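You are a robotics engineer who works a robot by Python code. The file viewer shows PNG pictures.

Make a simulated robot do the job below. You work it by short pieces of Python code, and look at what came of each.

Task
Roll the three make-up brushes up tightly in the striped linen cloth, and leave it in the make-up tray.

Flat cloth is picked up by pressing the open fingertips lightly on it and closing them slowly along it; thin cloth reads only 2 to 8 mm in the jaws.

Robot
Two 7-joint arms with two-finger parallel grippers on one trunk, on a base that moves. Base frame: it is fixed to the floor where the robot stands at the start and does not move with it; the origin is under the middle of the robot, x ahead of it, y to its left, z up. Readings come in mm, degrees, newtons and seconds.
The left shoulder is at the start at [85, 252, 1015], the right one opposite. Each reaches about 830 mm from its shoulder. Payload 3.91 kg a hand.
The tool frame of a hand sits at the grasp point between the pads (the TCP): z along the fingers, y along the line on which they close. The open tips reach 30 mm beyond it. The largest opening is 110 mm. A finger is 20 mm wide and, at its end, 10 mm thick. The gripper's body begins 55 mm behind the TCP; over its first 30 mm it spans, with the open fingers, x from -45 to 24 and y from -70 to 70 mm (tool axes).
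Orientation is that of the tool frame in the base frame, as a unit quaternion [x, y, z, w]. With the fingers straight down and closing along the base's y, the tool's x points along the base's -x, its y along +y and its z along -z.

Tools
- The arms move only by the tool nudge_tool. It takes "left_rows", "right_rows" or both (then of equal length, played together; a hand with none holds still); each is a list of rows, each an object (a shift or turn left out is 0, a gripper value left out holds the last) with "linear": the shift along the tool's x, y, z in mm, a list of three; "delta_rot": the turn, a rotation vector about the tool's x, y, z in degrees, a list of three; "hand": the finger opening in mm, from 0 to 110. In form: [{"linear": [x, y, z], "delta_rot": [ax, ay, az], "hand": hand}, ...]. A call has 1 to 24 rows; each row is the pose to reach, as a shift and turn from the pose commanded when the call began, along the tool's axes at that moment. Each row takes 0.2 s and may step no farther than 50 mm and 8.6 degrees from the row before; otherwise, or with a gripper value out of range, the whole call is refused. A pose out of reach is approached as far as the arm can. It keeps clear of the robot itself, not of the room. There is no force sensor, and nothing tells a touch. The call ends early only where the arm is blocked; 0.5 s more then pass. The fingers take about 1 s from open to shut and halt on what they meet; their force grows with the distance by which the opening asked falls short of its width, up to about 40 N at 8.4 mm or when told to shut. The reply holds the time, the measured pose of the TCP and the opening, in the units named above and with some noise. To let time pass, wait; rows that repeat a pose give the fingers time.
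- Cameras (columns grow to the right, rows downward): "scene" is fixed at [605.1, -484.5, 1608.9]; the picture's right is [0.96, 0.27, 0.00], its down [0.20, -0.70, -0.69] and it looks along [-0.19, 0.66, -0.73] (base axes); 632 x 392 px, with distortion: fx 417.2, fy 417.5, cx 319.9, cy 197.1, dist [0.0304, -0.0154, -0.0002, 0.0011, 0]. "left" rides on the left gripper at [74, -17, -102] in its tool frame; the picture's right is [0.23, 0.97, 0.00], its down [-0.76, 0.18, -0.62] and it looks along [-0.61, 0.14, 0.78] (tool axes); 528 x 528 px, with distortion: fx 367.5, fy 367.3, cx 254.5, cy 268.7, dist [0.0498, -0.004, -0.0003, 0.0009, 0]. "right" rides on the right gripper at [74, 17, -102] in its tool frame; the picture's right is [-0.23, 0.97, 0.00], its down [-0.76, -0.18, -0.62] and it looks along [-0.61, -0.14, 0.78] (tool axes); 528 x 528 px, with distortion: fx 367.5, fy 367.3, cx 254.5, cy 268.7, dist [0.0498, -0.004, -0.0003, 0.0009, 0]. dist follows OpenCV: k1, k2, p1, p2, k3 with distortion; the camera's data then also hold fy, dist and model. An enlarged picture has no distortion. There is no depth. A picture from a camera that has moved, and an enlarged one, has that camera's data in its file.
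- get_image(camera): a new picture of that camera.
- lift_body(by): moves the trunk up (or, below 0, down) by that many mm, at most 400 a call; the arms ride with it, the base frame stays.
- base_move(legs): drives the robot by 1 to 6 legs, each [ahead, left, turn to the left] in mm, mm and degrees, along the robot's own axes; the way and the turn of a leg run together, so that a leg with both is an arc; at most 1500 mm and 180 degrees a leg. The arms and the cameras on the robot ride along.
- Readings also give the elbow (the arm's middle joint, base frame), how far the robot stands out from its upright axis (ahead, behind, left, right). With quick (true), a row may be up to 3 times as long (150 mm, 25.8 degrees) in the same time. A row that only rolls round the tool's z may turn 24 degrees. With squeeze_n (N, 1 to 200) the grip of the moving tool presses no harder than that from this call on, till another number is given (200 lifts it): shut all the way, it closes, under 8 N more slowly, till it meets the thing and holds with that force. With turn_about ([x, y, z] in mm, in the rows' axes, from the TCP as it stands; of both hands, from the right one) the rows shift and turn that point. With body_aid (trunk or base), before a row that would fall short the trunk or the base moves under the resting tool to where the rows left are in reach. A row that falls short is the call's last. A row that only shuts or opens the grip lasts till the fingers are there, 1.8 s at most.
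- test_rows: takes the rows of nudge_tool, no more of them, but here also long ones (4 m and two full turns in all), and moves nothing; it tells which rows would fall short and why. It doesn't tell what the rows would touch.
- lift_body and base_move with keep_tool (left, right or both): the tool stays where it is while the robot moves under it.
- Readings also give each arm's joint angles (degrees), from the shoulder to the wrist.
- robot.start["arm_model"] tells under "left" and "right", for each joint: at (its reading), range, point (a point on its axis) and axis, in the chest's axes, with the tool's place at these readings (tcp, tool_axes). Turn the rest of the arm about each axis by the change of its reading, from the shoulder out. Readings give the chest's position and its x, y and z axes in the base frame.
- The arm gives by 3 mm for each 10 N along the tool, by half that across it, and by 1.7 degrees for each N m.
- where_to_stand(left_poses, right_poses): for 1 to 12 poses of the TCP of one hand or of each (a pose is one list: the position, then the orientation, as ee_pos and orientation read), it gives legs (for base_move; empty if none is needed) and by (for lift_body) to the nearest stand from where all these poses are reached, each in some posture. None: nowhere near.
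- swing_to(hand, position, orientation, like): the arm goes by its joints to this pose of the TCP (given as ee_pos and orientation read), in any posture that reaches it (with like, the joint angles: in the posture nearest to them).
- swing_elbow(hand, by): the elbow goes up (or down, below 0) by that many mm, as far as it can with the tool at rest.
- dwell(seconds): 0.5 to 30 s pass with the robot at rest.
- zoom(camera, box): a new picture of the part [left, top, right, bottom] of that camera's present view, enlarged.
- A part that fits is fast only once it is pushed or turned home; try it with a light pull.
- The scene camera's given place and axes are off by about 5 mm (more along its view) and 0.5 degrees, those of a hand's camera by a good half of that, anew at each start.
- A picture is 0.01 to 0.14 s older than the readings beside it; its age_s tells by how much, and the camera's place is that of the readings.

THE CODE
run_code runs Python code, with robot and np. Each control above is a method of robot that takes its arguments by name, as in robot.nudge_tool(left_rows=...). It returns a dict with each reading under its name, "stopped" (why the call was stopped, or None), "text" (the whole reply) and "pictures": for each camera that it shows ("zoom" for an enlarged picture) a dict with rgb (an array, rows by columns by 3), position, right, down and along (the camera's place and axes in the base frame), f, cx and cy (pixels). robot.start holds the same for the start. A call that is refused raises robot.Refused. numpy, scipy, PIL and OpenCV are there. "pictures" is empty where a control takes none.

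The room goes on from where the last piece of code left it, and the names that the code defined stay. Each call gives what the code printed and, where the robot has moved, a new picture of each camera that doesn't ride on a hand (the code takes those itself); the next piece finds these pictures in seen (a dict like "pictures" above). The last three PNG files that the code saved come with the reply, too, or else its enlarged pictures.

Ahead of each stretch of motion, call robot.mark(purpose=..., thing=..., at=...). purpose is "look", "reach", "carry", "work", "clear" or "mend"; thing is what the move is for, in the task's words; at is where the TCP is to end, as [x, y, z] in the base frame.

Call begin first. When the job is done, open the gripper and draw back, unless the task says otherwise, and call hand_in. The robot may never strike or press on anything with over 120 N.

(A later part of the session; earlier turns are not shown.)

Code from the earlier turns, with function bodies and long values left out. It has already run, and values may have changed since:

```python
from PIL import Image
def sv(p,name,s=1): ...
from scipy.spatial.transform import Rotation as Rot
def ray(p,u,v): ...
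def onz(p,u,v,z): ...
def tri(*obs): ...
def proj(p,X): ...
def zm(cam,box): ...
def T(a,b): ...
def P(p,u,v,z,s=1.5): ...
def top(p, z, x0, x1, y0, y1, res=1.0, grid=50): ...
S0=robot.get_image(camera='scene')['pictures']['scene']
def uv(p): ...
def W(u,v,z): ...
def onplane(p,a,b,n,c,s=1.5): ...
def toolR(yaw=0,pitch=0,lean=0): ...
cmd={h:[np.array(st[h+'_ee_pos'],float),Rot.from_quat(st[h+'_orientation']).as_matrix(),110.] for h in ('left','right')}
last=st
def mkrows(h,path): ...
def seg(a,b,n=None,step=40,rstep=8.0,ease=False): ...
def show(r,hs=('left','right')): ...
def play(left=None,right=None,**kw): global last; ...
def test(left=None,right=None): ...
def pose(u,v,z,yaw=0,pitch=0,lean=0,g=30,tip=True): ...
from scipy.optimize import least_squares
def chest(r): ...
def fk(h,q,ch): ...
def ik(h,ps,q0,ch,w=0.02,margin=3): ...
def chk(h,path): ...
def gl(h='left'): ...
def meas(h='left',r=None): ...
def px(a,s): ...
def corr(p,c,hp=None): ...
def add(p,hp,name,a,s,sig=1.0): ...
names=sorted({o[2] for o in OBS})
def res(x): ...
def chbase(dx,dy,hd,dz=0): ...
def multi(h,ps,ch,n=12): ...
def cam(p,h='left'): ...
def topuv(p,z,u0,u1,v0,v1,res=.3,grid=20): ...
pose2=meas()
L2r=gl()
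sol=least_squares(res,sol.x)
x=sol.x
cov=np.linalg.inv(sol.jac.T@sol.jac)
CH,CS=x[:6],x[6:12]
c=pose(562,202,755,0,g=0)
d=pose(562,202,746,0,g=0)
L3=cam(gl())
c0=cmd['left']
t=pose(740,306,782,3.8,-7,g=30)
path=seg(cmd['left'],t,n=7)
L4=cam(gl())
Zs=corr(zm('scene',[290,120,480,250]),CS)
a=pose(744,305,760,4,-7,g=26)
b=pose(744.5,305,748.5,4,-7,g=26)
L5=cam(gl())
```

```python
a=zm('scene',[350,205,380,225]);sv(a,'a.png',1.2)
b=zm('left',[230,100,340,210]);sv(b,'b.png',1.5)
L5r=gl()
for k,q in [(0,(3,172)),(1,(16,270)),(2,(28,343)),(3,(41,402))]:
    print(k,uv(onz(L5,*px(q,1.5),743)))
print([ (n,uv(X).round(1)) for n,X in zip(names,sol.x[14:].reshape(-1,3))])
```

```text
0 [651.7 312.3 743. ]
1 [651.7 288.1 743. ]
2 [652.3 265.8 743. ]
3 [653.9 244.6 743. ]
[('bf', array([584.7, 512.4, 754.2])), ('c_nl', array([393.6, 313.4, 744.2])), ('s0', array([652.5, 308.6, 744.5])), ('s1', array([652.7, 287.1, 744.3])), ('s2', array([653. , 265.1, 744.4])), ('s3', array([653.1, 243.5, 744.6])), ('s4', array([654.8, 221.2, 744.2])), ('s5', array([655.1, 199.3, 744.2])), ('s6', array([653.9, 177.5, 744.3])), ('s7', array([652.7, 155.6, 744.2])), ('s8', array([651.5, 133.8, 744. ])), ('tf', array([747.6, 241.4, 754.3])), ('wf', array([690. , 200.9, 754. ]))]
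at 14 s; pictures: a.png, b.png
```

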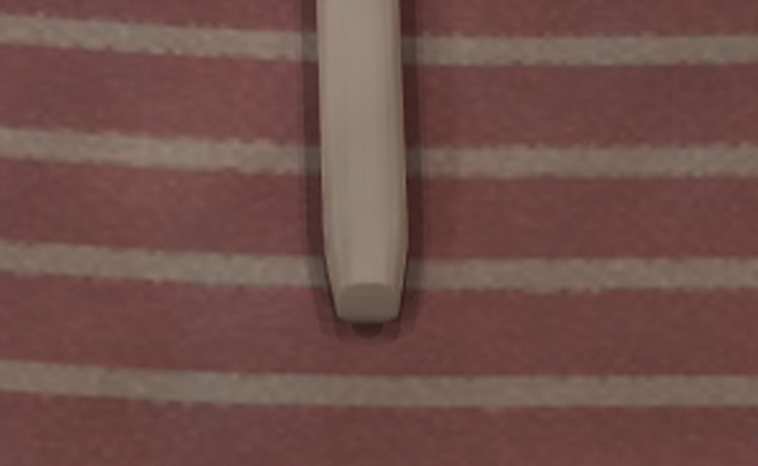

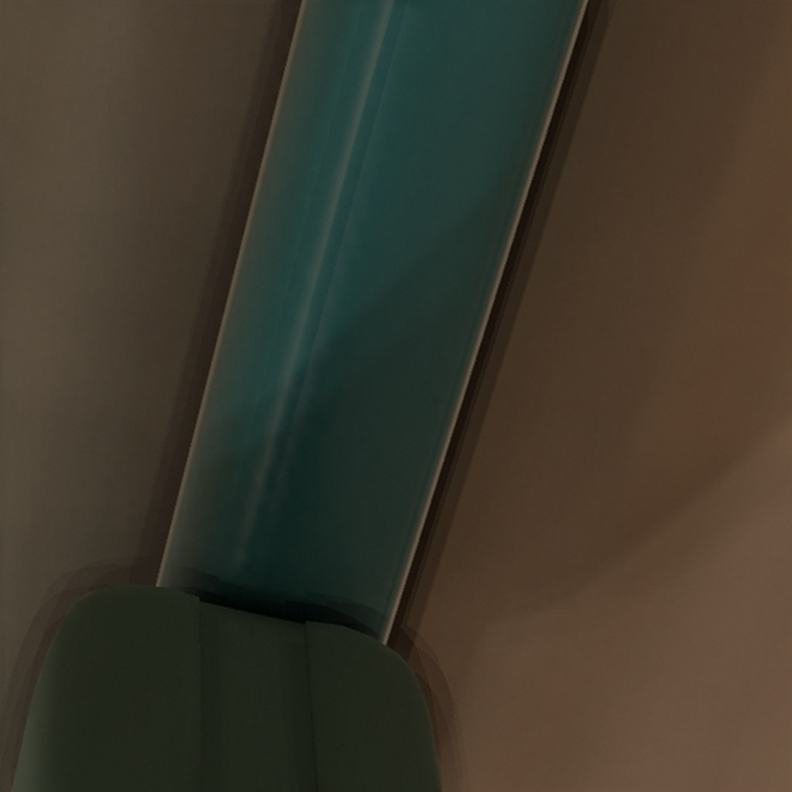

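```python
robot.mark(purpose='mend',thing='teal make-up brush',at=[float(x) for x in pose(744,305,746,4,-7)[0]])
up=pose(744,306,750.5,4,-7,g=0)
b=pose(744,306,744.5,4,-7,g=24)
play(left=[up,[up[0],up[1],24],b,b])
def tipz(h='left'):
    p,R=meas(h); return uv(p+30*R[:,2])
print(tipz())
```

```text
left uvz [739.5 305.9 774.3] err [-0.8 -0.1  0. ] rerr [ 0.  -0.1 -0.3] w 23.8 elbow [334.6, 470.6, 1057.2] q [-41.1, 135.0, 49.4, 60.4, 112.3, -62.7, -64.7]
t 15.6 stopped None chest [67.1, -0.2, 1028.6]
[743.2 305.9 744.5]
at 16 s; pictures: scene
```

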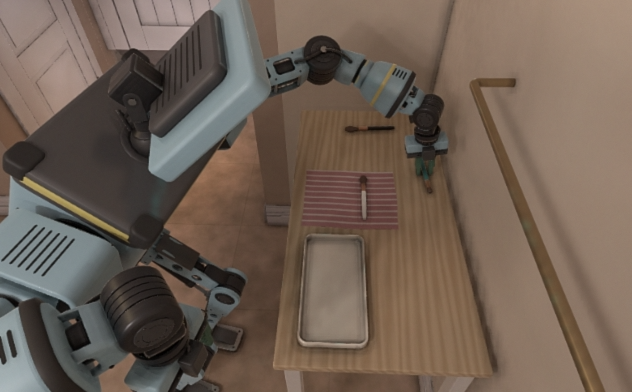

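```python
c0=cmd['left'];play(left=[[c0[0],c0[1],0]],squeeze_n=12);print(tipz())
L5=cam(gl()); sv(L5,'a.png',1.5)
Zs=corr(zm('scene',[290,150,450,250]),CS)
Image.fromarray(topuv(Zs,749,480,680,70,340,.3,20)).save('b.png')
```

```text
left uvz [739.4 305.9 774.3] err [-0.9 -0.1  0. ] rerr [ 0.  -0.1 -0.3] w 11.6 elbow [333.5, 473.1, 1057.0] q [-41.1, 134.9, 49.3, 60.4, 112.3, -62.7, -64.7]
t 16.8 stopped None chest [67.1, -0.2, 1028.6]
[743.1 305.9 744.5]
at 17 s; pictures: scene, a.png, b.png
```

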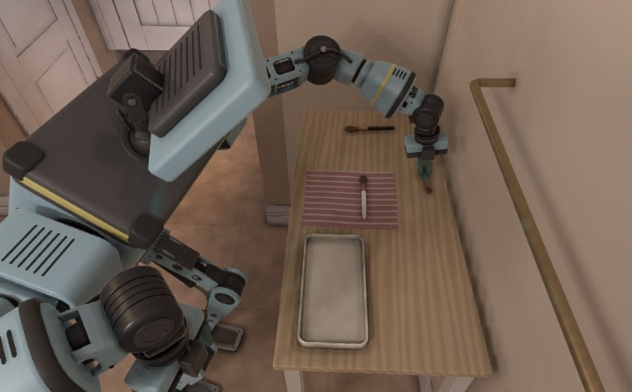

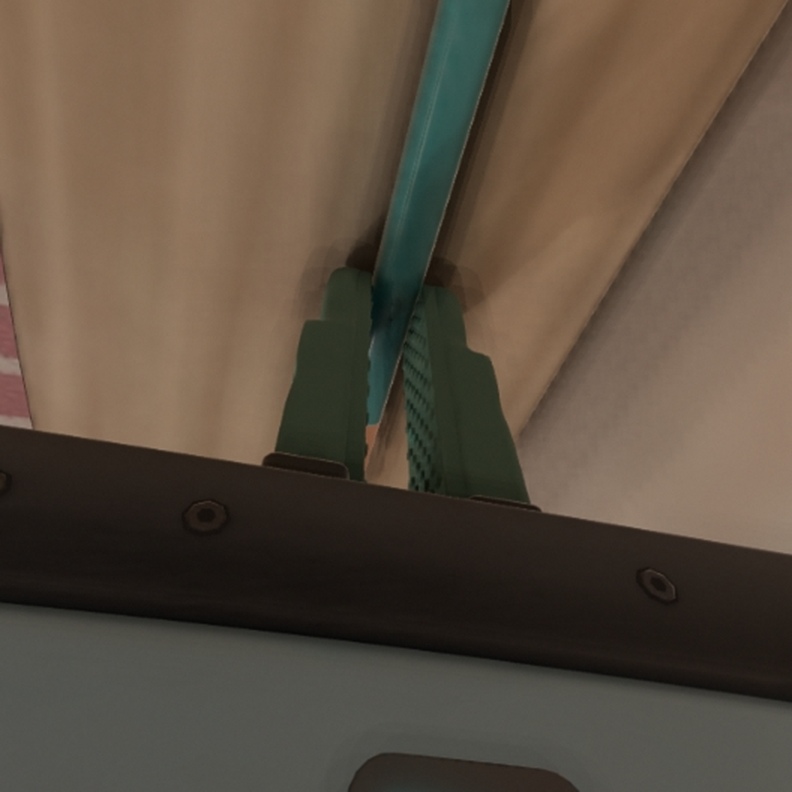

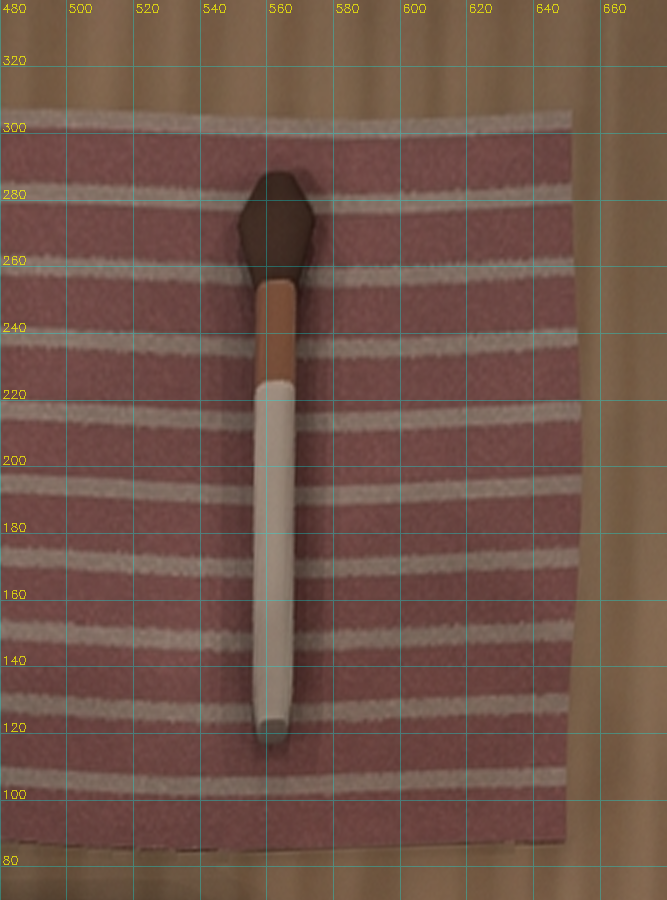

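```python
a=pose(742,304,756,4,-7,g=0); b=pose(725,295,775,3,-9,g=0); c=pose(555,206,772,0,-21,g=0); d=pose(544,201,749.5,0,-22,g=0)
path=[a,b]+seg(b,c,n=6)+[pose(545,202,760,0,-22,g=0),pose(544,201,752,0,-22,g=0),d]
print(chk('left',path))
robot.mark(purpose='carry',thing='teal make-up brush',at=[float(x) for x in d[0]])
play(left=path);print(tipz())
L6=cam(gl()); sv(L6,'a.png',1.5)
Zs=corr(zm('scene',[330,170,400,230]),CS); sv(Zs,'b.png',1.5)
```

```text
(11, [np.float64(32.888192446010095), np.float64(2.236045271966219)])
left uvz [532.9 199.  777.8] err [ 0.1 -2.   0.5] rerr [ 0.   0.1 -0.1] w 11.5 elbow [251.5, 529.8, 1091.8] q [-22.5, 120.1, 38.8, 129.6, 63.7, -60.0, -2.1]
t 19.3 stopped None chest [68.5, 0.3, 1026.6]
[544.1 198.9 750. ]
at 19 s; pictures: scene, a.png, b.png
```

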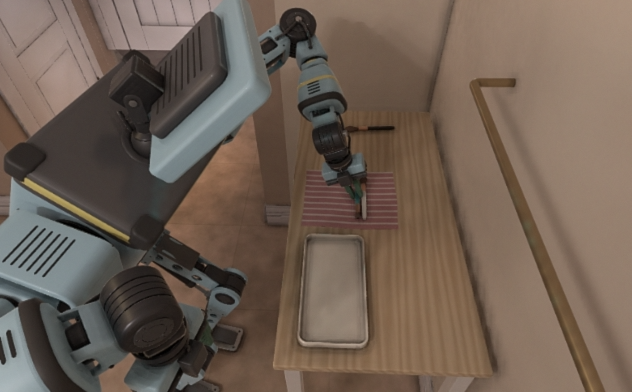

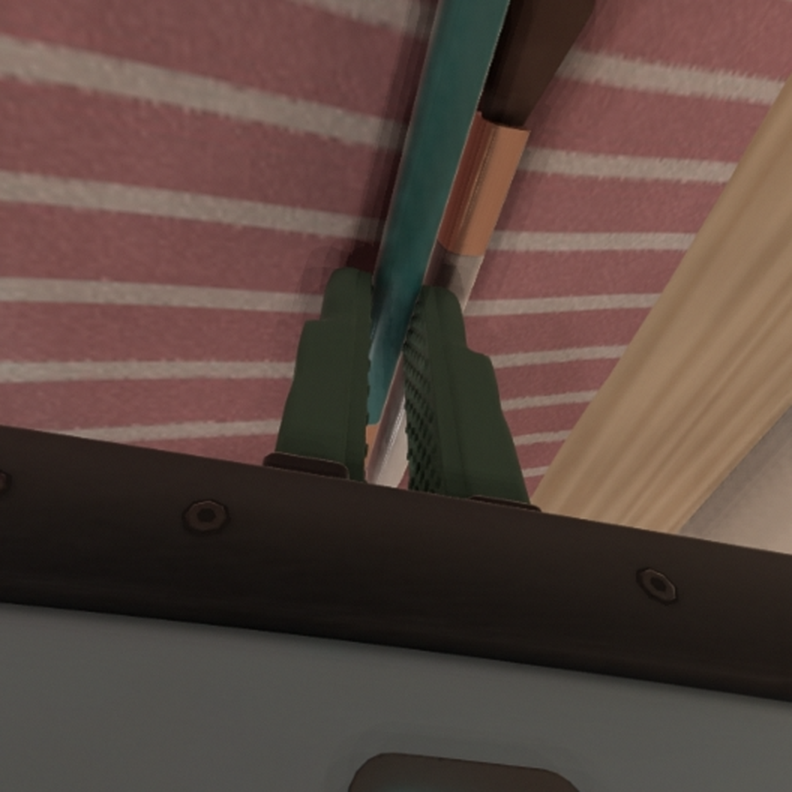

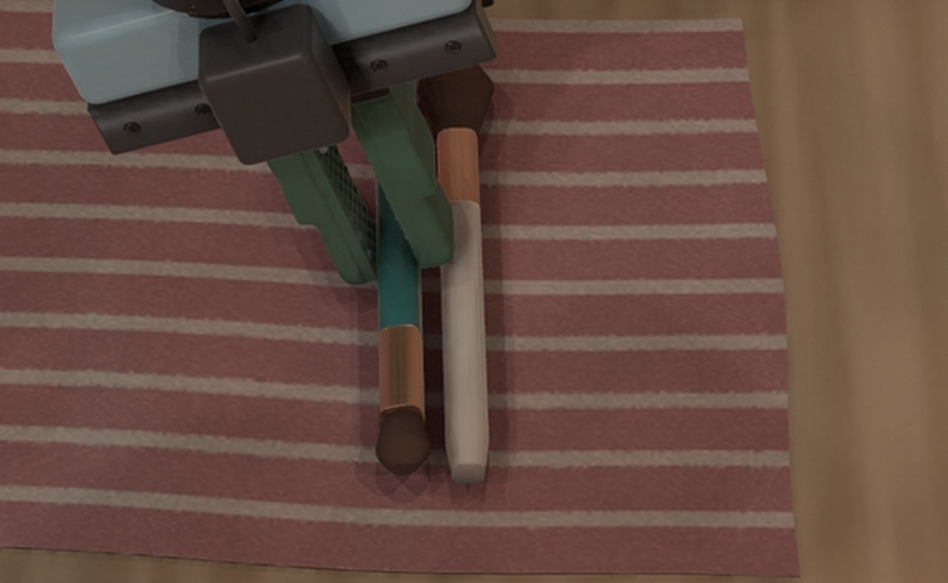

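```python
c0=cmd['left']
robot.mark(purpose='clear',thing='teal make-up brush',at=[float(x) for x in pose(540,205,780)[0]])
play(left=[[c0[0]+np.array([0,0,.5]),c0[1],17],pose(542,201,757,0,-22,g=18),pose(540,206,777,0,-20,g=22)])
t=pose(591,517,790,-85.8,0,g=28)
q=np.array(last['left_joint angles'])
for ps in seg(cmd['left'],t,n=8)+[pose(591,517,745,-85.8,0,g=28)]:
    q,e=ik('left',ps,q,chest(last)); print(round(e,1),q.round(0),uv(fk('left',q,chest(last))[2][3]))
Zs=corr(zm('scene',[330,170,400,230]),CS); sv(Zs,'b.png',1.5)
```

```text
left uvz [528.3 205.9 805.6] err [-1.4 -0.1  0.4] rerr [ 0.1 -0.1 -0.2] w 21.4 elbow [236.2, 537.4, 1102.0] q [-17.0, 118.0, 39.0, 130.4, 71.0, -62.5, -7.4]
t 20.8 stopped None chest [68.5, 0.3, 1026.6]
0.0 [-13. 110.  37. 127.  76. -63. -31.] [ 322.2  497.7 1084.7]
0.0 [-10. 103.  36. 122.  81. -65. -54.] [ 295.7  517.9 1063.8]
0.0 [ -8.  98.  36. 117.  85. -69. -75.] [ 277.   529.4 1046.5]
0.0 [ -7.  96.  36. 110.  89. -73. -95.] [ 266.4  534.8 1036. ]
0.0 [  -7.   95.   36.  103.   92.  -76. -114.] [ 263.1  536.4 1032.7]
0.0 [  -7.   95.   36.   95.   94.  -79. -133.] [ 265.7  535.2 1035.4]
0.0 [  -8.   97.   36.   87.   97.  -80. -151.] [ 273.3  531.4 1042.4]
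0.0 [ -11.  100.   36.   78.   99.  -81. -169.] [ 285.3  525.  1051.2]
0.0 [ -20.  101.   38.   77.  100.  -75. -169.] [ 292.1  522.7 1041.4]
at 21 s; pictures: scene, b.png
```

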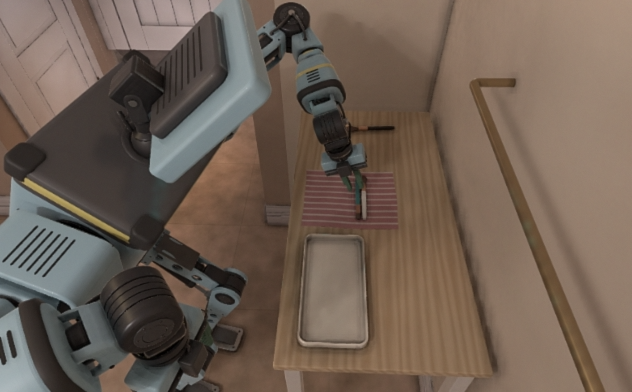

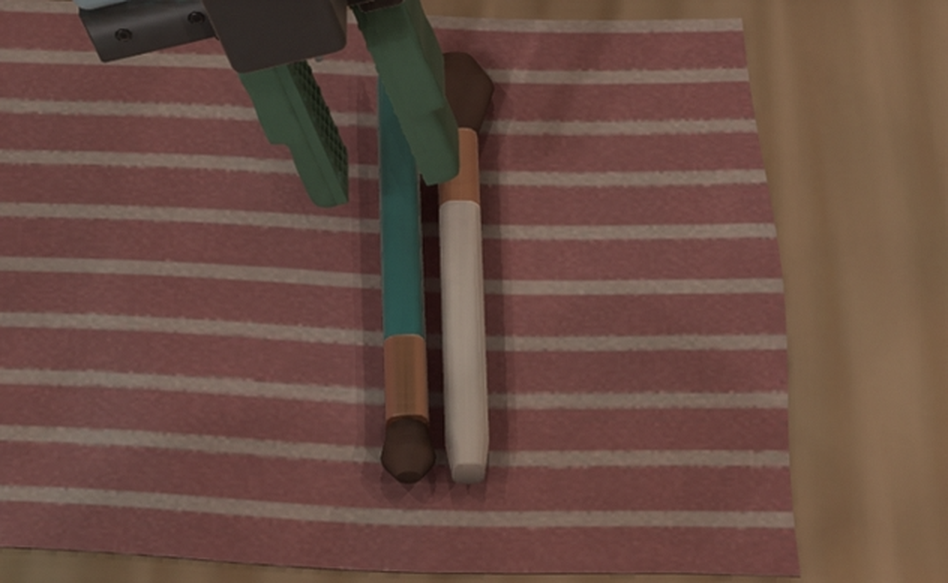

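```python
t=pose(591,517,785,-85.8,0,g=28)
path=seg(cmd['left'],t,n=13)
test(left=path+[pose(591,517,744,-85.8,0,g=28)])
```

```text
every row is in reach
at 21 s; pictures: scene
```

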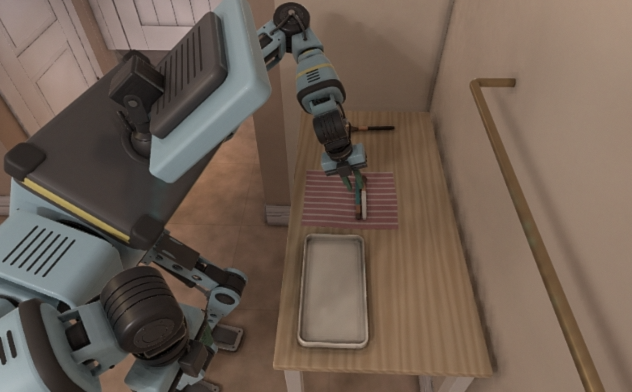

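```python
robot.mark(purpose='reach',thing='black make-up brush',at=[float(x) for x in pose(591,517,744,-85.8)[0]])
print(chk('left',path))
play(left=path);print(tipz())
L7=cam(gl()); sv(L7,'a.png',1.5)
Image.fromarray(topuv(L7,748,480,700,460,570,.25,10)).save('b.png')
Zs=corr(zm('scene',[290,150,450,250]),CS)
Image.fromarray(topuv(Zs,749,480,680,70,340,.3,20)).save('c.png')
```

```text
(13, [np.float64(24.39445111791387), np.float64(6.742870690258986)])
left uvz [590.1 518.3 814.1] err [-0.9  1.3 -0.9] rerr [ 0.   0.1 -0.1] w 30.6 elbow [156.5, 576.5, 1055.4] q [-8.3, 101.1, 31.0, 77.7, 100.7, -79.4, -169.1]
t 24.3 stopped None chest [68.4, 0.4, 1026.9]
[590.  518.3 784.1]
at 24 s; pictures: scene, a.png, b.png, c.png
```

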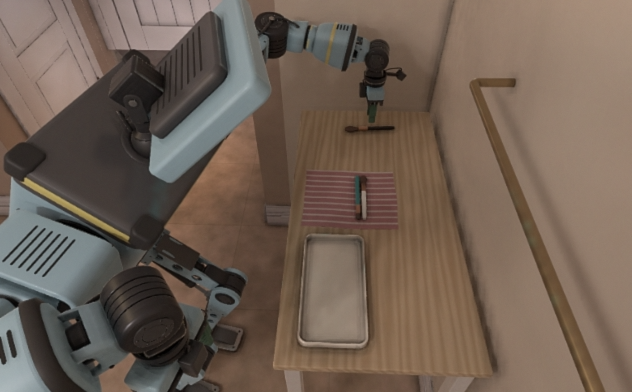

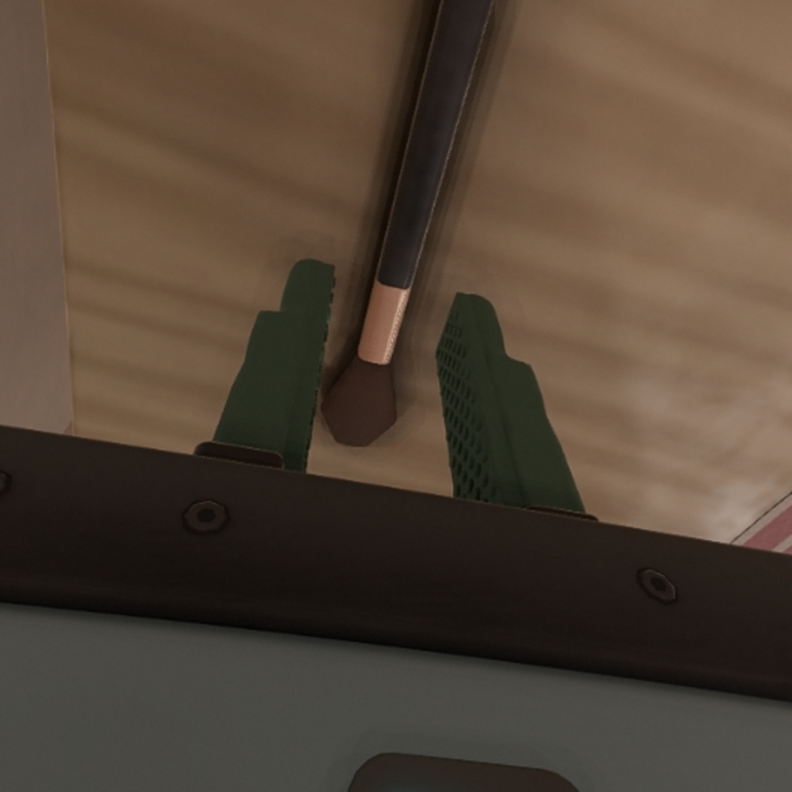

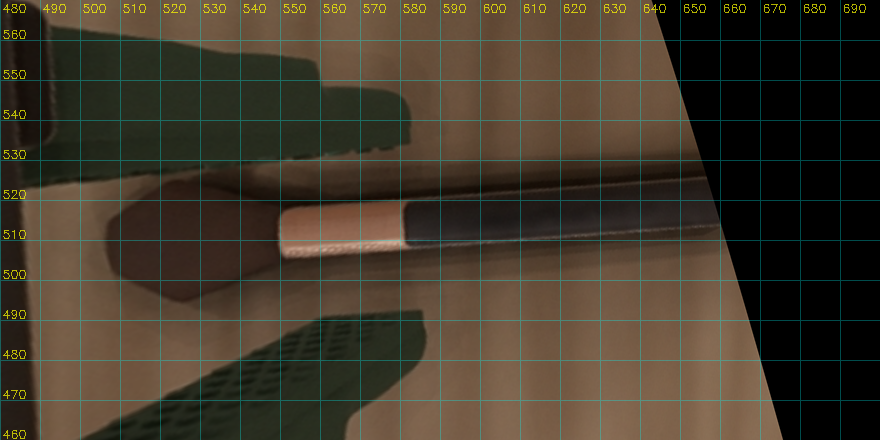

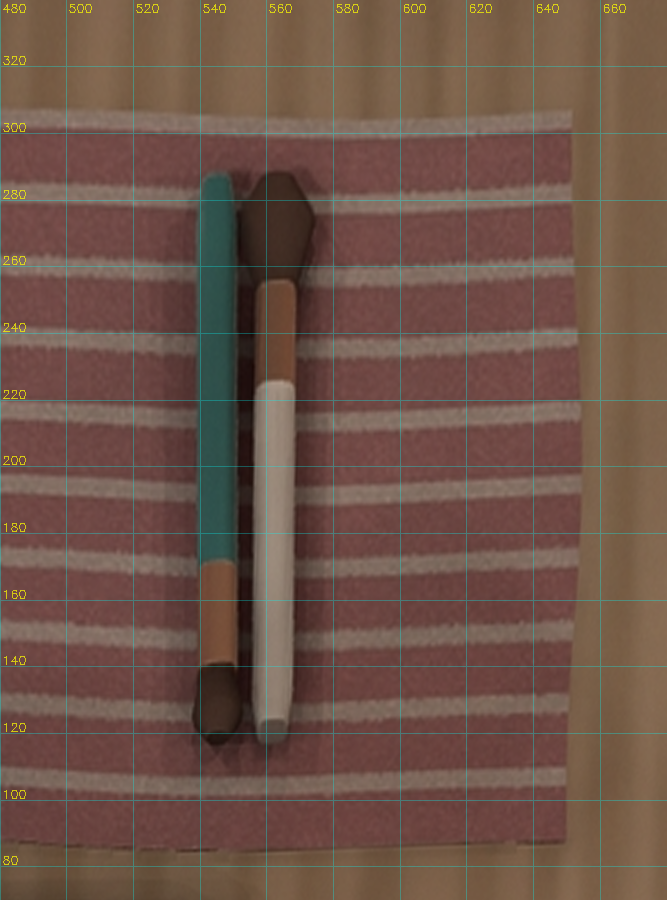

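```python
a=pose(591.5,514.5,758,-85.8,g=26); b=pose(591.5,514.5,744,-85.8,g=26)
play(left=[pose(591.3,515.5,772,-85.8,g=27),a]+seg(a,b,n=2,ease=True),squeeze_n=12);print(tipz())
if tipz()[2]<746.3:
    play(left=[[b[0],b[1],0]],squeeze_n=12);print(tipz())
L8=cam(gl()); sv(L8,'a.png',1.5)
```

```text
left uvz [592.7 513.2 772.9] err [ 1.2 -1.3 -1.1] rerr [ 0.2  0.1 -0.1] w 27.4 elbow [166.7, 573.6, 1051.9] q [-14.8, 102.9, 29.6, 77.2, 103.2, -72.0, -169.2]
t 25.6 stopped None chest [68.5, 0.3, 1026.8]
[592.6 513.3 742.9]
left uvz [591.4 513.6 774. ] err [-0.1 -0.9  0. ] rerr [ 0.2 -0.4 -0. ] w 11.5 elbow [167.2, 573.9, 1052.4] q [-14.3, 102.5, 29.6, 77.6, 102.6, -72.0, -168.9]
t 27.2 stopped None chest [68.5, 0.3, 1026.8]
[591.6 513.7 744. ]
at 27 s; pictures: scene, a.png
```

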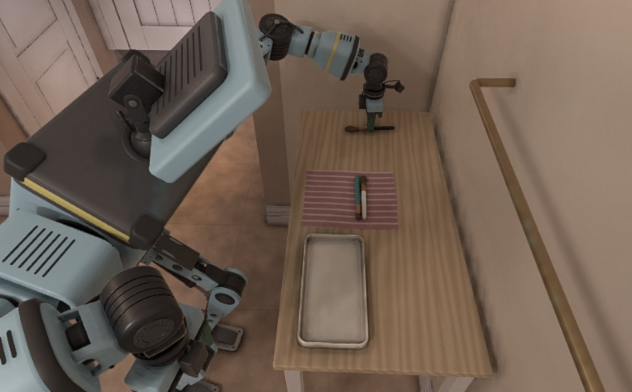

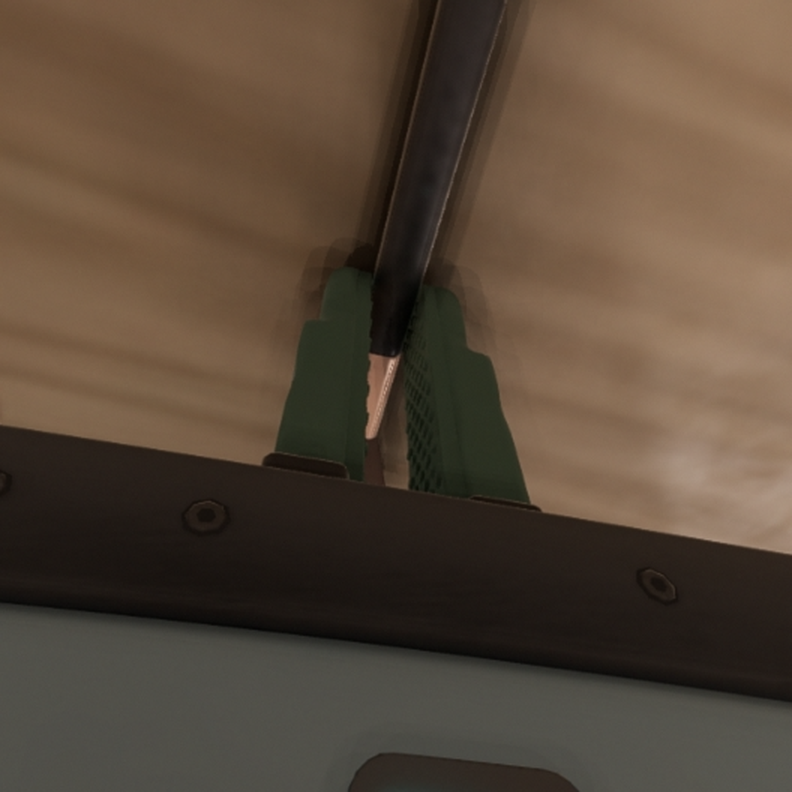

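```python
a=pose(591,512,756,-85.8,g=0); b=pose(589,497,778,-80,g=0); c=pose(554,207,778,-2,g=0); d=pose(554,202,757.5,0,g=0)
path=[a,b]+seg(b,c,n=11)+[pose(554,202,768,0,g=0),pose(554,202,760,0,g=0),d]
print(chk('left',path))
robot.mark(purpose='carry',thing='black make-up brush',at=[float(x) for x in d[0]])
play(left=path);print(tipz())
L9=cam(gl()); sv(L9,'a.png',1.5)
Zs=corr(zm('scene',[330,170,400,230]),CS); sv(Zs,'b.png',1.5)
```

```text
(16, [np.float64(26.702059845637375), np.float64(7.090909090909098)])
left uvz [553.1 200.3 788.4] err [-0.9 -1.7  0.9] rerr [-0.1 -0.2  0.1] w 11.5 elbow [284.2, 494.1, 1131.4] q [-19.2, 130.5, 35.0, 110.5, 104.3, -58.8, -30.8]
t 30.7 stopped None chest [68.5, 0.6, 1027.1]
[553.2 200.3 758.4]
at 31 s; pictures: scene, a.png, b.png
```

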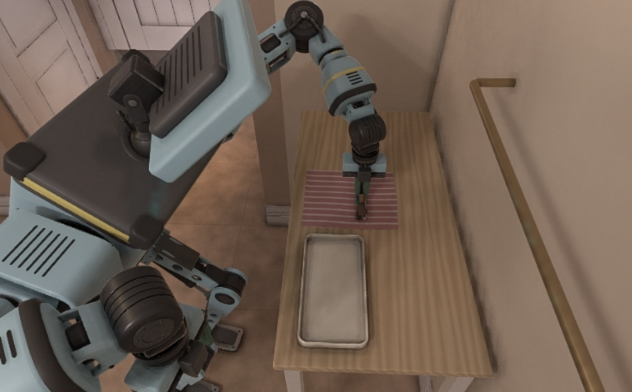

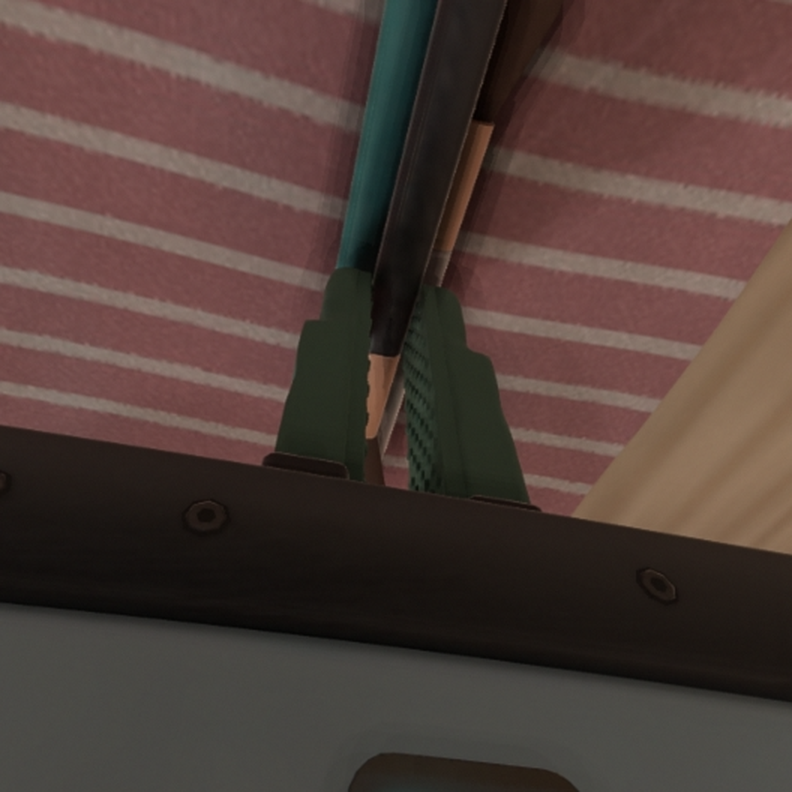

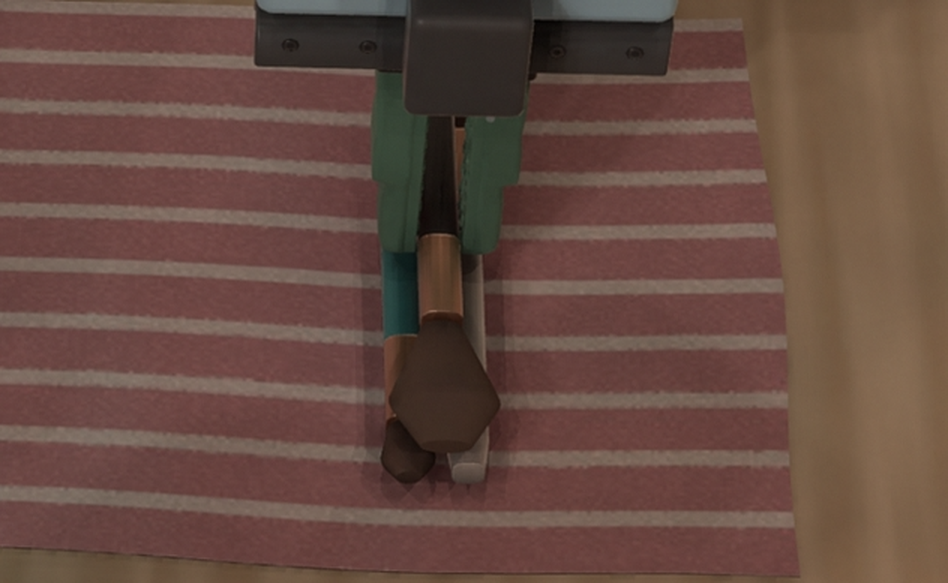

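```python
d=pose(554.5,202,755.5,0,g=0)
play(left=[d,[d[0],d[1],22]]);print(tipz())
robot.mark(purpose='clear',thing='black make-up brush',at=[float(x) for x in pose(560,260,860)[0]])
play(left=[pose(554.5,202,766,g=23),pose(555,212,795,g=26),pose(557,235,830,g=30),pose(560,260,860,g=30)]);print(tipz())
L10=cam(gl()); sv(L10,'a.png',1.5)
Zs=corr(zm('scene',[330,170,400,230]),CS); sv(Zs,'b.png',1.5)
```

```text
left uvz [553.2 202.1 785.8] err [-1.3  0.1  0.3] rerr [-0.1 -0.1 -0.1] w 21.9 elbow [285.3, 496.9, 1127.7] q [-19.4, 130.4, 34.8, 110.4, 104.1, -58.6, -30.8]
t 31.4 stopped None chest [68.5, 0.6, 1027.1]
[553.3 202.  755.8]
left uvz [558.3 260.6 890.9] err [-1.7  0.6  0.9] rerr [-0.3 -0.1 -0.1] w 29.5 elbow [215.5, 527.7, 1141.6] q [-3.5, 120.4, 35.7, 108.4, 110.4, -76.4, -42.2]
t 32.8 stopped None chest [68.7, -0.9, 1025.3]
[558.4 260.5 860.9]
at 33 s; pictures: scene, a.png, b.png
```

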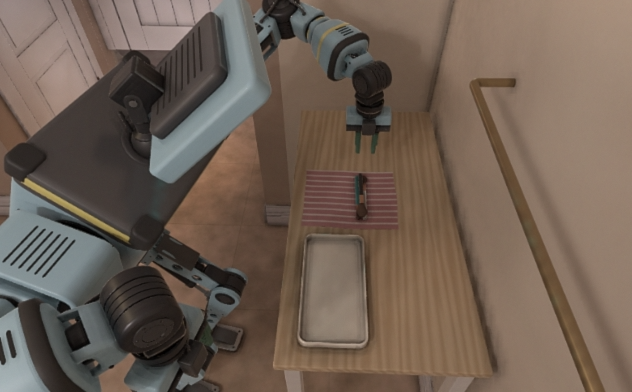

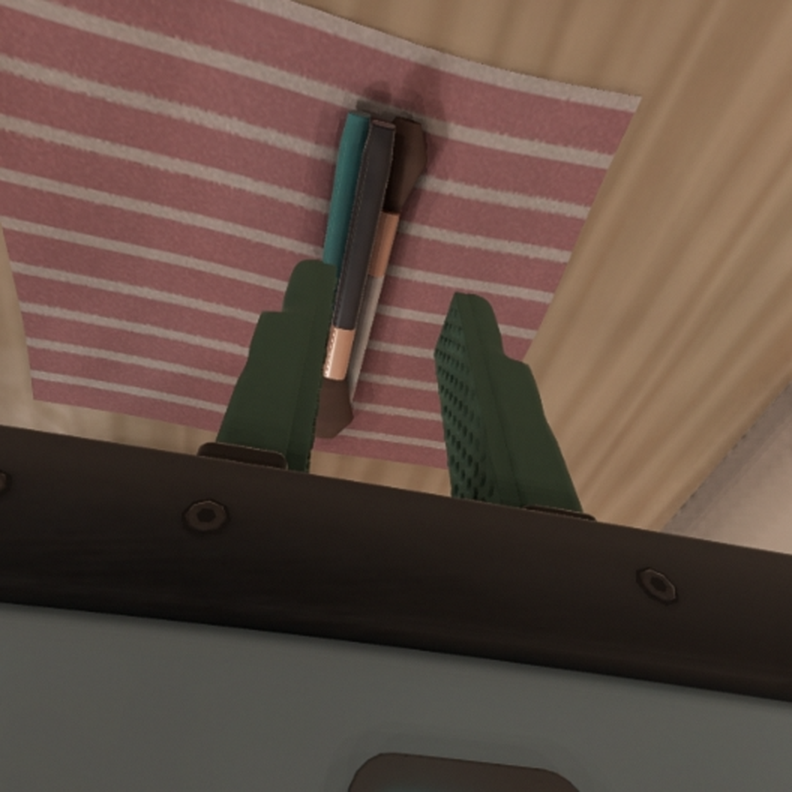

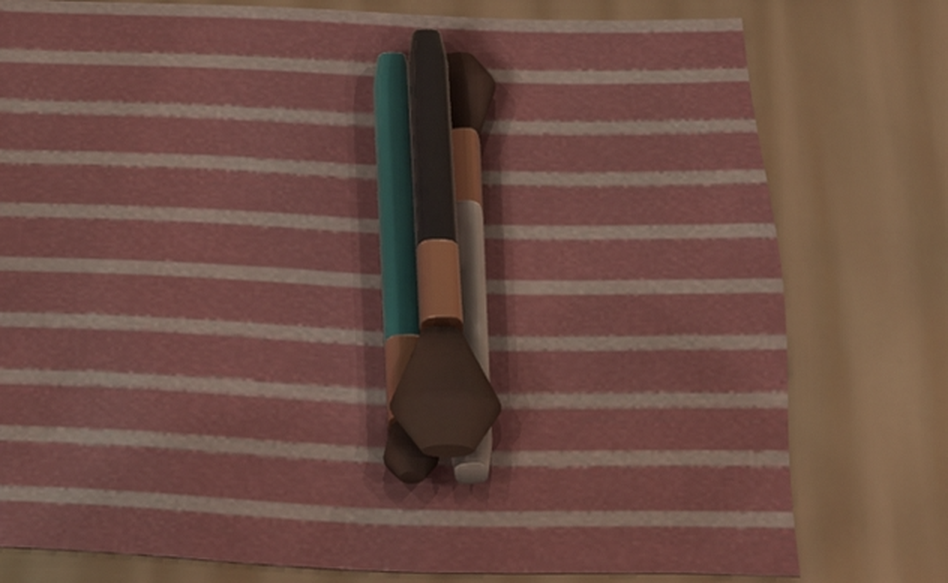

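```python
def simswing(h,q0,q1,ch):
    for t in np.linspace(0,1,11):
        q=q0+(q1-q0)*t;p,R,pts=fk(h,q,ch);print('  ',uv(p).round(0),'z',uv(R[:,2]).round(2).tolist(),'elbow',uv(pts[3]).round(0))
chn=chest(last)
qL=np.array(last['left_joint angles']);qR=np.array(last['right_joint angles'])
tL=pose(620,272,850,0,0,4)
q1,e=ik('left',tL,np.array([128.,60,-98,90,91,-90,-50]),chn);print(q1,e);simswing('left',qL,q1,chn)
chb=chbase(10,110,13)
tR=pose(600,100,850,0,0,-5)
q2,e=ik('right',tR,np.array([124.,10,-92,80,-95,88,-30]),chb);print(q2,e);simswing('right',qR,q2,chb)
q=q2
for a in [(640,128,743,0,0,-5),(600,128,790,0,-20,-5),(535,128,760,0,-45,-5),(535,128,760,0,-55,-5)]:
    q,e=ik('right',pose(*a),q,chb);print('  R',a,round(e,1),q.round(0),uv(fk('right',q,chb)[2][3]).round(0))
o,d=ray(S0,228,297);print('knee',[o+d*(y-o[1])/d[1] for y in (80,120,160)])
```

```text
[134.   64.6 -92.7  92.4  97.1 -92.6 -48.6] 0.0009595805183617034
   [558. 260. 892.] z [0.0, -0.0, -1.0] elbow [ 334.  465. 1142.]
   [559. 326. 906.] z [0.04, -0.0, -1.0] elbow [ 295.  494. 1139.]
   [551. 377. 906.] z [0.06, -0.03, -1.0] elbow [ 262.  517. 1121.]
   [542. 409. 894.] z [0.06, -0.09, -0.99] elbow [ 241.  534. 1092.]
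   [538. 419. 873.] z [0.05, -0.16, -0.99] elbow [ 233.  543. 1059.]
   [541. 411. 851.] z [0.04, -0.23, -0.97] elbow [ 239.  544. 1027.]
   [552. 388. 835.] z [0.01, -0.27, -0.96] elbow [ 258.  537. 1002.]
   [567. 356. 829.] z [-0.02, -0.28, -0.96] elbow [286. 525. 989.]
   [585. 322. 834.] z [-0.04, -0.26, -0.97] elbow [317. 507. 991.]
   [603. 293. 851.] z [-0.04, -0.18, -0.98] elbow [ 347.  487. 1008.]
   [620. 274. 880.] z [-0.0, -0.07, -1.0] elbow [ 370.  466. 1039.]
[127.9  11.5 -84.9  78.1 -86.3  91.6 -23.3] 0.0014299224003241047
   [ 385. -218.  998.] z [0.0, 0.0, -1.0] elbow [ 177. -445. 1158.]
   [ 404. -260.  991.] z [0.06, 0.17, -0.98] elbow [ 150. -468. 1106.]
   [ 423. -288.  970.] z [0.1, 0.33, -0.94] elbow [ 143. -480. 1047.]
   [ 450. -293.  938.] z [0.12, 0.47, -0.88] elbow [ 158. -479.  989.]
   [ 483. -271.  906.] z [0.09, 0.58, -0.81] elbow [ 193. -466.  940.]
   [ 519. -223.  880.] z [0.03, 0.65, -0.76] elbow [ 243. -440.  908.]
   [ 551. -157.  867.] z [-0.05, 0.66, -0.75] elbow [ 300. -403.  896.]
   [574. -81. 863.] z [-0.13, 0.61, -0.78] elbow [ 357. -357.  906.]
   [585.  -7. 866.] z [-0.17, 0.49, -0.85] elbow [ 404. -304.  936.]
   [592.  54. 871.] z [-0.13, 0.31, -0.94] elbow [ 437. -247.  982.]
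   [600.  97. 880.] z [0.0, 0.09, -1.0] elbow [ 451. -187. 1035.]
  R (640, 128, 743, 0, 0, -5) 0.0 [119.   3. -90.  61. -92.  83. -32.] [ 452. -135.  982.]
  R (600, 128, 790, 0, -20, -5) 0.0 [ 123.   12.  -91.   94. -111.   81.   -7.] [ 451. -191. 1004.]
  R (535, 128, 760, 0, -45, -5) 0.0 [ 117.   12. -102.  118. -147.   92.   19.] [ 448. -188.  966.]
  R (535, 128, 760, 0, -55, -5) 0.0 [ 117.    9. -108.  120. -159.   97.   24.] [ 448. -176.  959.]
knee [array([148.6,  80. , 450.2]), array([116.2, 120. , 368.1]), array([ 83.9, 160. , 286. ])]
at 33 s; pictures: none, as the robot has not moved
```

```python
def sync(r,hs=('left','right')):
    global last
    last=r
    for h in hs: cmd[h]=[np.array(r[h+'_ee_pos'],float),Rot.from_quat(r[h+'_orientation']).as_matrix(),cmd[h][2]]
tL=pose(625,272,855,0,0,4)
robot.mark(purpose='reach',thing='far edge of the striped linen cloth',at=[float(x) for x in pose(635,272,743,0,0,4)[0]])
r=robot.swing_to(hand='left',position=[float(x) for x in tL[0]],orientation=[float(x) for x in Rot.from_matrix(tL[1]).as_quat()],like=[130.,62,-93,92,95,-90,-49])
last=r;cmd['left']=[tL[0],tL[1],cmd['left'][2]];show(r);print(r['text'])
```

```text
left uvz [626.  274.6 886. ] err [1.  0.5 1.1] rerr [-0.1 -0.   0.3] w 29.5 elbow [257.0, 534.6, 1043.4] q [134.7, 63.7, -93.1, 90.8, 97.5, -92.8, -49.0]
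right uvz [ 267.9 -391.9  996.5] err [ 1.7  0.3 -0.5] rerr [0. 0. 0.] w 110.2 elbow [145.8, -549.0, 1158.0] q [20.8, 114.0, 40.3, 130.5, -56.4, 92.1, -127.5]
t 38.7 stopped None chest [68.2, 0.1, 1026.5]
t: 38.7
left_ee_pos: [546.0, 411.2, 886.0]
left_orientation: [0.618, 0.785, -0.022, 0.028]
left_gripper_width: 29.5
left_joint angles: [134.7, 63.7, -93.1, 90.8, 97.5, -92.8, -49.0]
left_elbow: [257.0, 534.6, 1043.4]
right_ee_pos: [350.9, -319.8, 996.5]
right_orientation: [0.0, 1.0, 0.001, 0.0]
right_gripper_width: 110.2
right_joint angles: [20.8, 114.0, 40.3, 130.5, -56.4, 92.1, -127.5]
right_elbow: [145.8, -549.0, 1158.0]
trunk travel left (down, up): [-275.0, 239.0]
robot x, y, heading: [-0.8, 1.5, -0.2]
stands out: [605.0, 319.0, 603.0, 625.0]
chest position: [68.2, 0.1, 1026.5]
chest axes: [[0.8199, 0.0, -0.5725], [0.0, 1.0, 0.0], [0.5725, 0.0, 0.8199]]
at 39 s; pictures: scene
```

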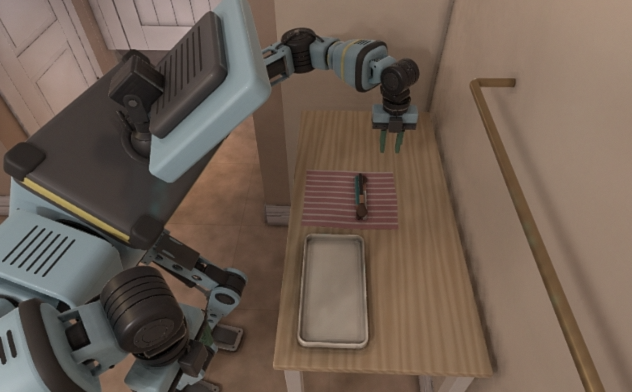

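```python
r=robot.base_move(legs=[[15,110,13]],keep_tool='left')
print(r['text']);sync(r)
chn=chest(r);qR=np.array(r['right_joint angles'])
tR=pose(610,115,850,0,0,-5)
q2,e=ik('right',tR,np.array([126.,10,-88,78,-88,90,-25]),chn);print(q2,e);simswing('right',qR,q2,chn)
q=q2
for a in [(640,128,743,0,0,-5),(600,128,790,0,-20,-5),(535,128,760,0,-45,-5)]:
    q,e=ik('right',pose(*a),q,chn);print('  R',a,round(e,1),q.round(0),uv(fk('right',q,chn)[2][3]).round(0))
```

```text
t: 41.7
left_ee_pos: [548.8, 405.8, 885.6]
left_orientation: [0.621, 0.783, -0.02, 0.028]
left_gripper_width: 29.5
left_joint angles: [132.6, 31.9, -92.1, 83.1, 98.5, -89.6, -38.3]
left_elbow: [286.2, 587.7, 1054.7]
right_ee_pos: [415.2, -125.0, 995.9]
right_orientation: [-0.112, 0.994, 0.001, 0.0]
right_gripper_width: 110.2
right_joint angles: [20.5, 114.0, 40.1, 130.6, -56.7, 91.8, -127.5]
right_elbow: [263.2, -389.8, 1160.0]
trunk travel left (down, up): [-277.0, 237.0]
robot x, y, heading: [1.6, 110.1, 12.8]
stands out: [652.0, 319.0, 471.0, 626.0]
chest position: [68.9, 124.5, 1028.0]
chest axes: [[0.801, 0.1806, -0.5708], [-0.2197, 0.9756, 0.0003], [0.5569, 0.1252, 0.8211]]
[128.2   7.1 -85.7  70.  -86.1  91.1 -27.3] 0.0025072458045903453
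   [ 375. -217.  996.] z [-0.0, 0.0, -1.0] elbow [ 166. -444. 1159.]
   [ 397. -262.  990.] z [0.06, 0.18, -0.98] elbow [ 138. -468. 1105.]
   [ 419. -293.  968.] z [0.11, 0.35, -0.93] elbow [ 132. -479. 1043.]
   [ 447. -299.  934.] z [0.13, 0.5, -0.86] elbow [ 148. -477.  982.]
   [ 484. -276.  899.] z [0.1, 0.61, -0.78] elbow [ 186. -461.  932.]
   [ 523. -225.  871.] z [0.04, 0.68, -0.73] elbow [ 238. -432.  900.]
   [ 557. -153.  857.] z [-0.06, 0.69, -0.72] elbow [ 298. -392.  890.]
   [581. -72. 854.] z [-0.14, 0.64, -0.76] elbow [ 355. -342.  903.]
   [594.   5. 858.] z [-0.18, 0.51, -0.84] elbow [ 402. -286.  936.]
   [600.  68. 866.] z [-0.14, 0.32, -0.94] elbow [ 433. -224.  983.]
   [610. 112. 880.] z [0.0, 0.09, -1.0] elbow [ 443. -162. 1039.]
  R (640, 128, 743, 0, 0, -5) 0.0 [119.   1. -91.  57. -91.  82. -35.] [ 441. -126.  984.]
  R (600, 128, 790, 0, -20, -5) 0.0 [ 123.   12.  -92.   92. -111.   80.   -9.] [ 441. -188. 1006.]
  R (535, 128, 760, 0, -45, -5) 0.0 [ 117.   12. -102.  117. -147.   90.   18.] [ 437. -190.  967.]
at 42 s; pictures: scene
```

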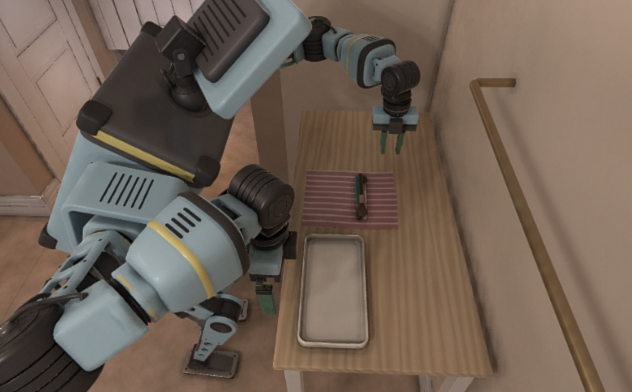

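```python
tR=pose(615,100,855,0,0,-5)
robot.mark(purpose='reach',thing='far edge of the striped linen cloth',at=[float(x) for x in pose(635,128,743,0,0,-5)[0]])
r=robot.swing_to(hand='right',position=[float(x) for x in tR[0]],orientation=[float(x) for x in Rot.from_matrix(tR[1]).as_quat()],like=[127.,8,-86,70,-87,91,-28])
last=r;cmd['right']=[tR[0],tR[1],110.];show(r)
L11=cam(gl()); R1=gl('right'); poseR1=meas('right'); sv(L11,'a.png',1.5); sv(R1,'b.png',1.5)
Image.fromarray(topuv(L11,743,480,720,60,340,.3,20)).save('c.png')
```

```text
left uvz [627.4 269.  885.5] err [-0.   0.3 -0.1] rerr [ 0.2 -0.   0. ] w 29.5 elbow [286.2, 587.7, 1054.7] q [132.5, 31.9, -92.1, 83.1, 98.5, -89.6, -38.2]
right uvz [614.8  97.7 884.5] err [-0.2  0.3 -0.4] rerr [-0.1 -0.1 -0.1] w 110.2 elbow [470.4, -64.1, 1040.8] q [127.4, 9.0, -83.7, 70.8, -87.5, 92.9, -28.3]
t 47.0 stopped None chest [68.8, 125.0, 1028.2]
at 47 s; pictures: scene, a.png, b.png, c.png
```

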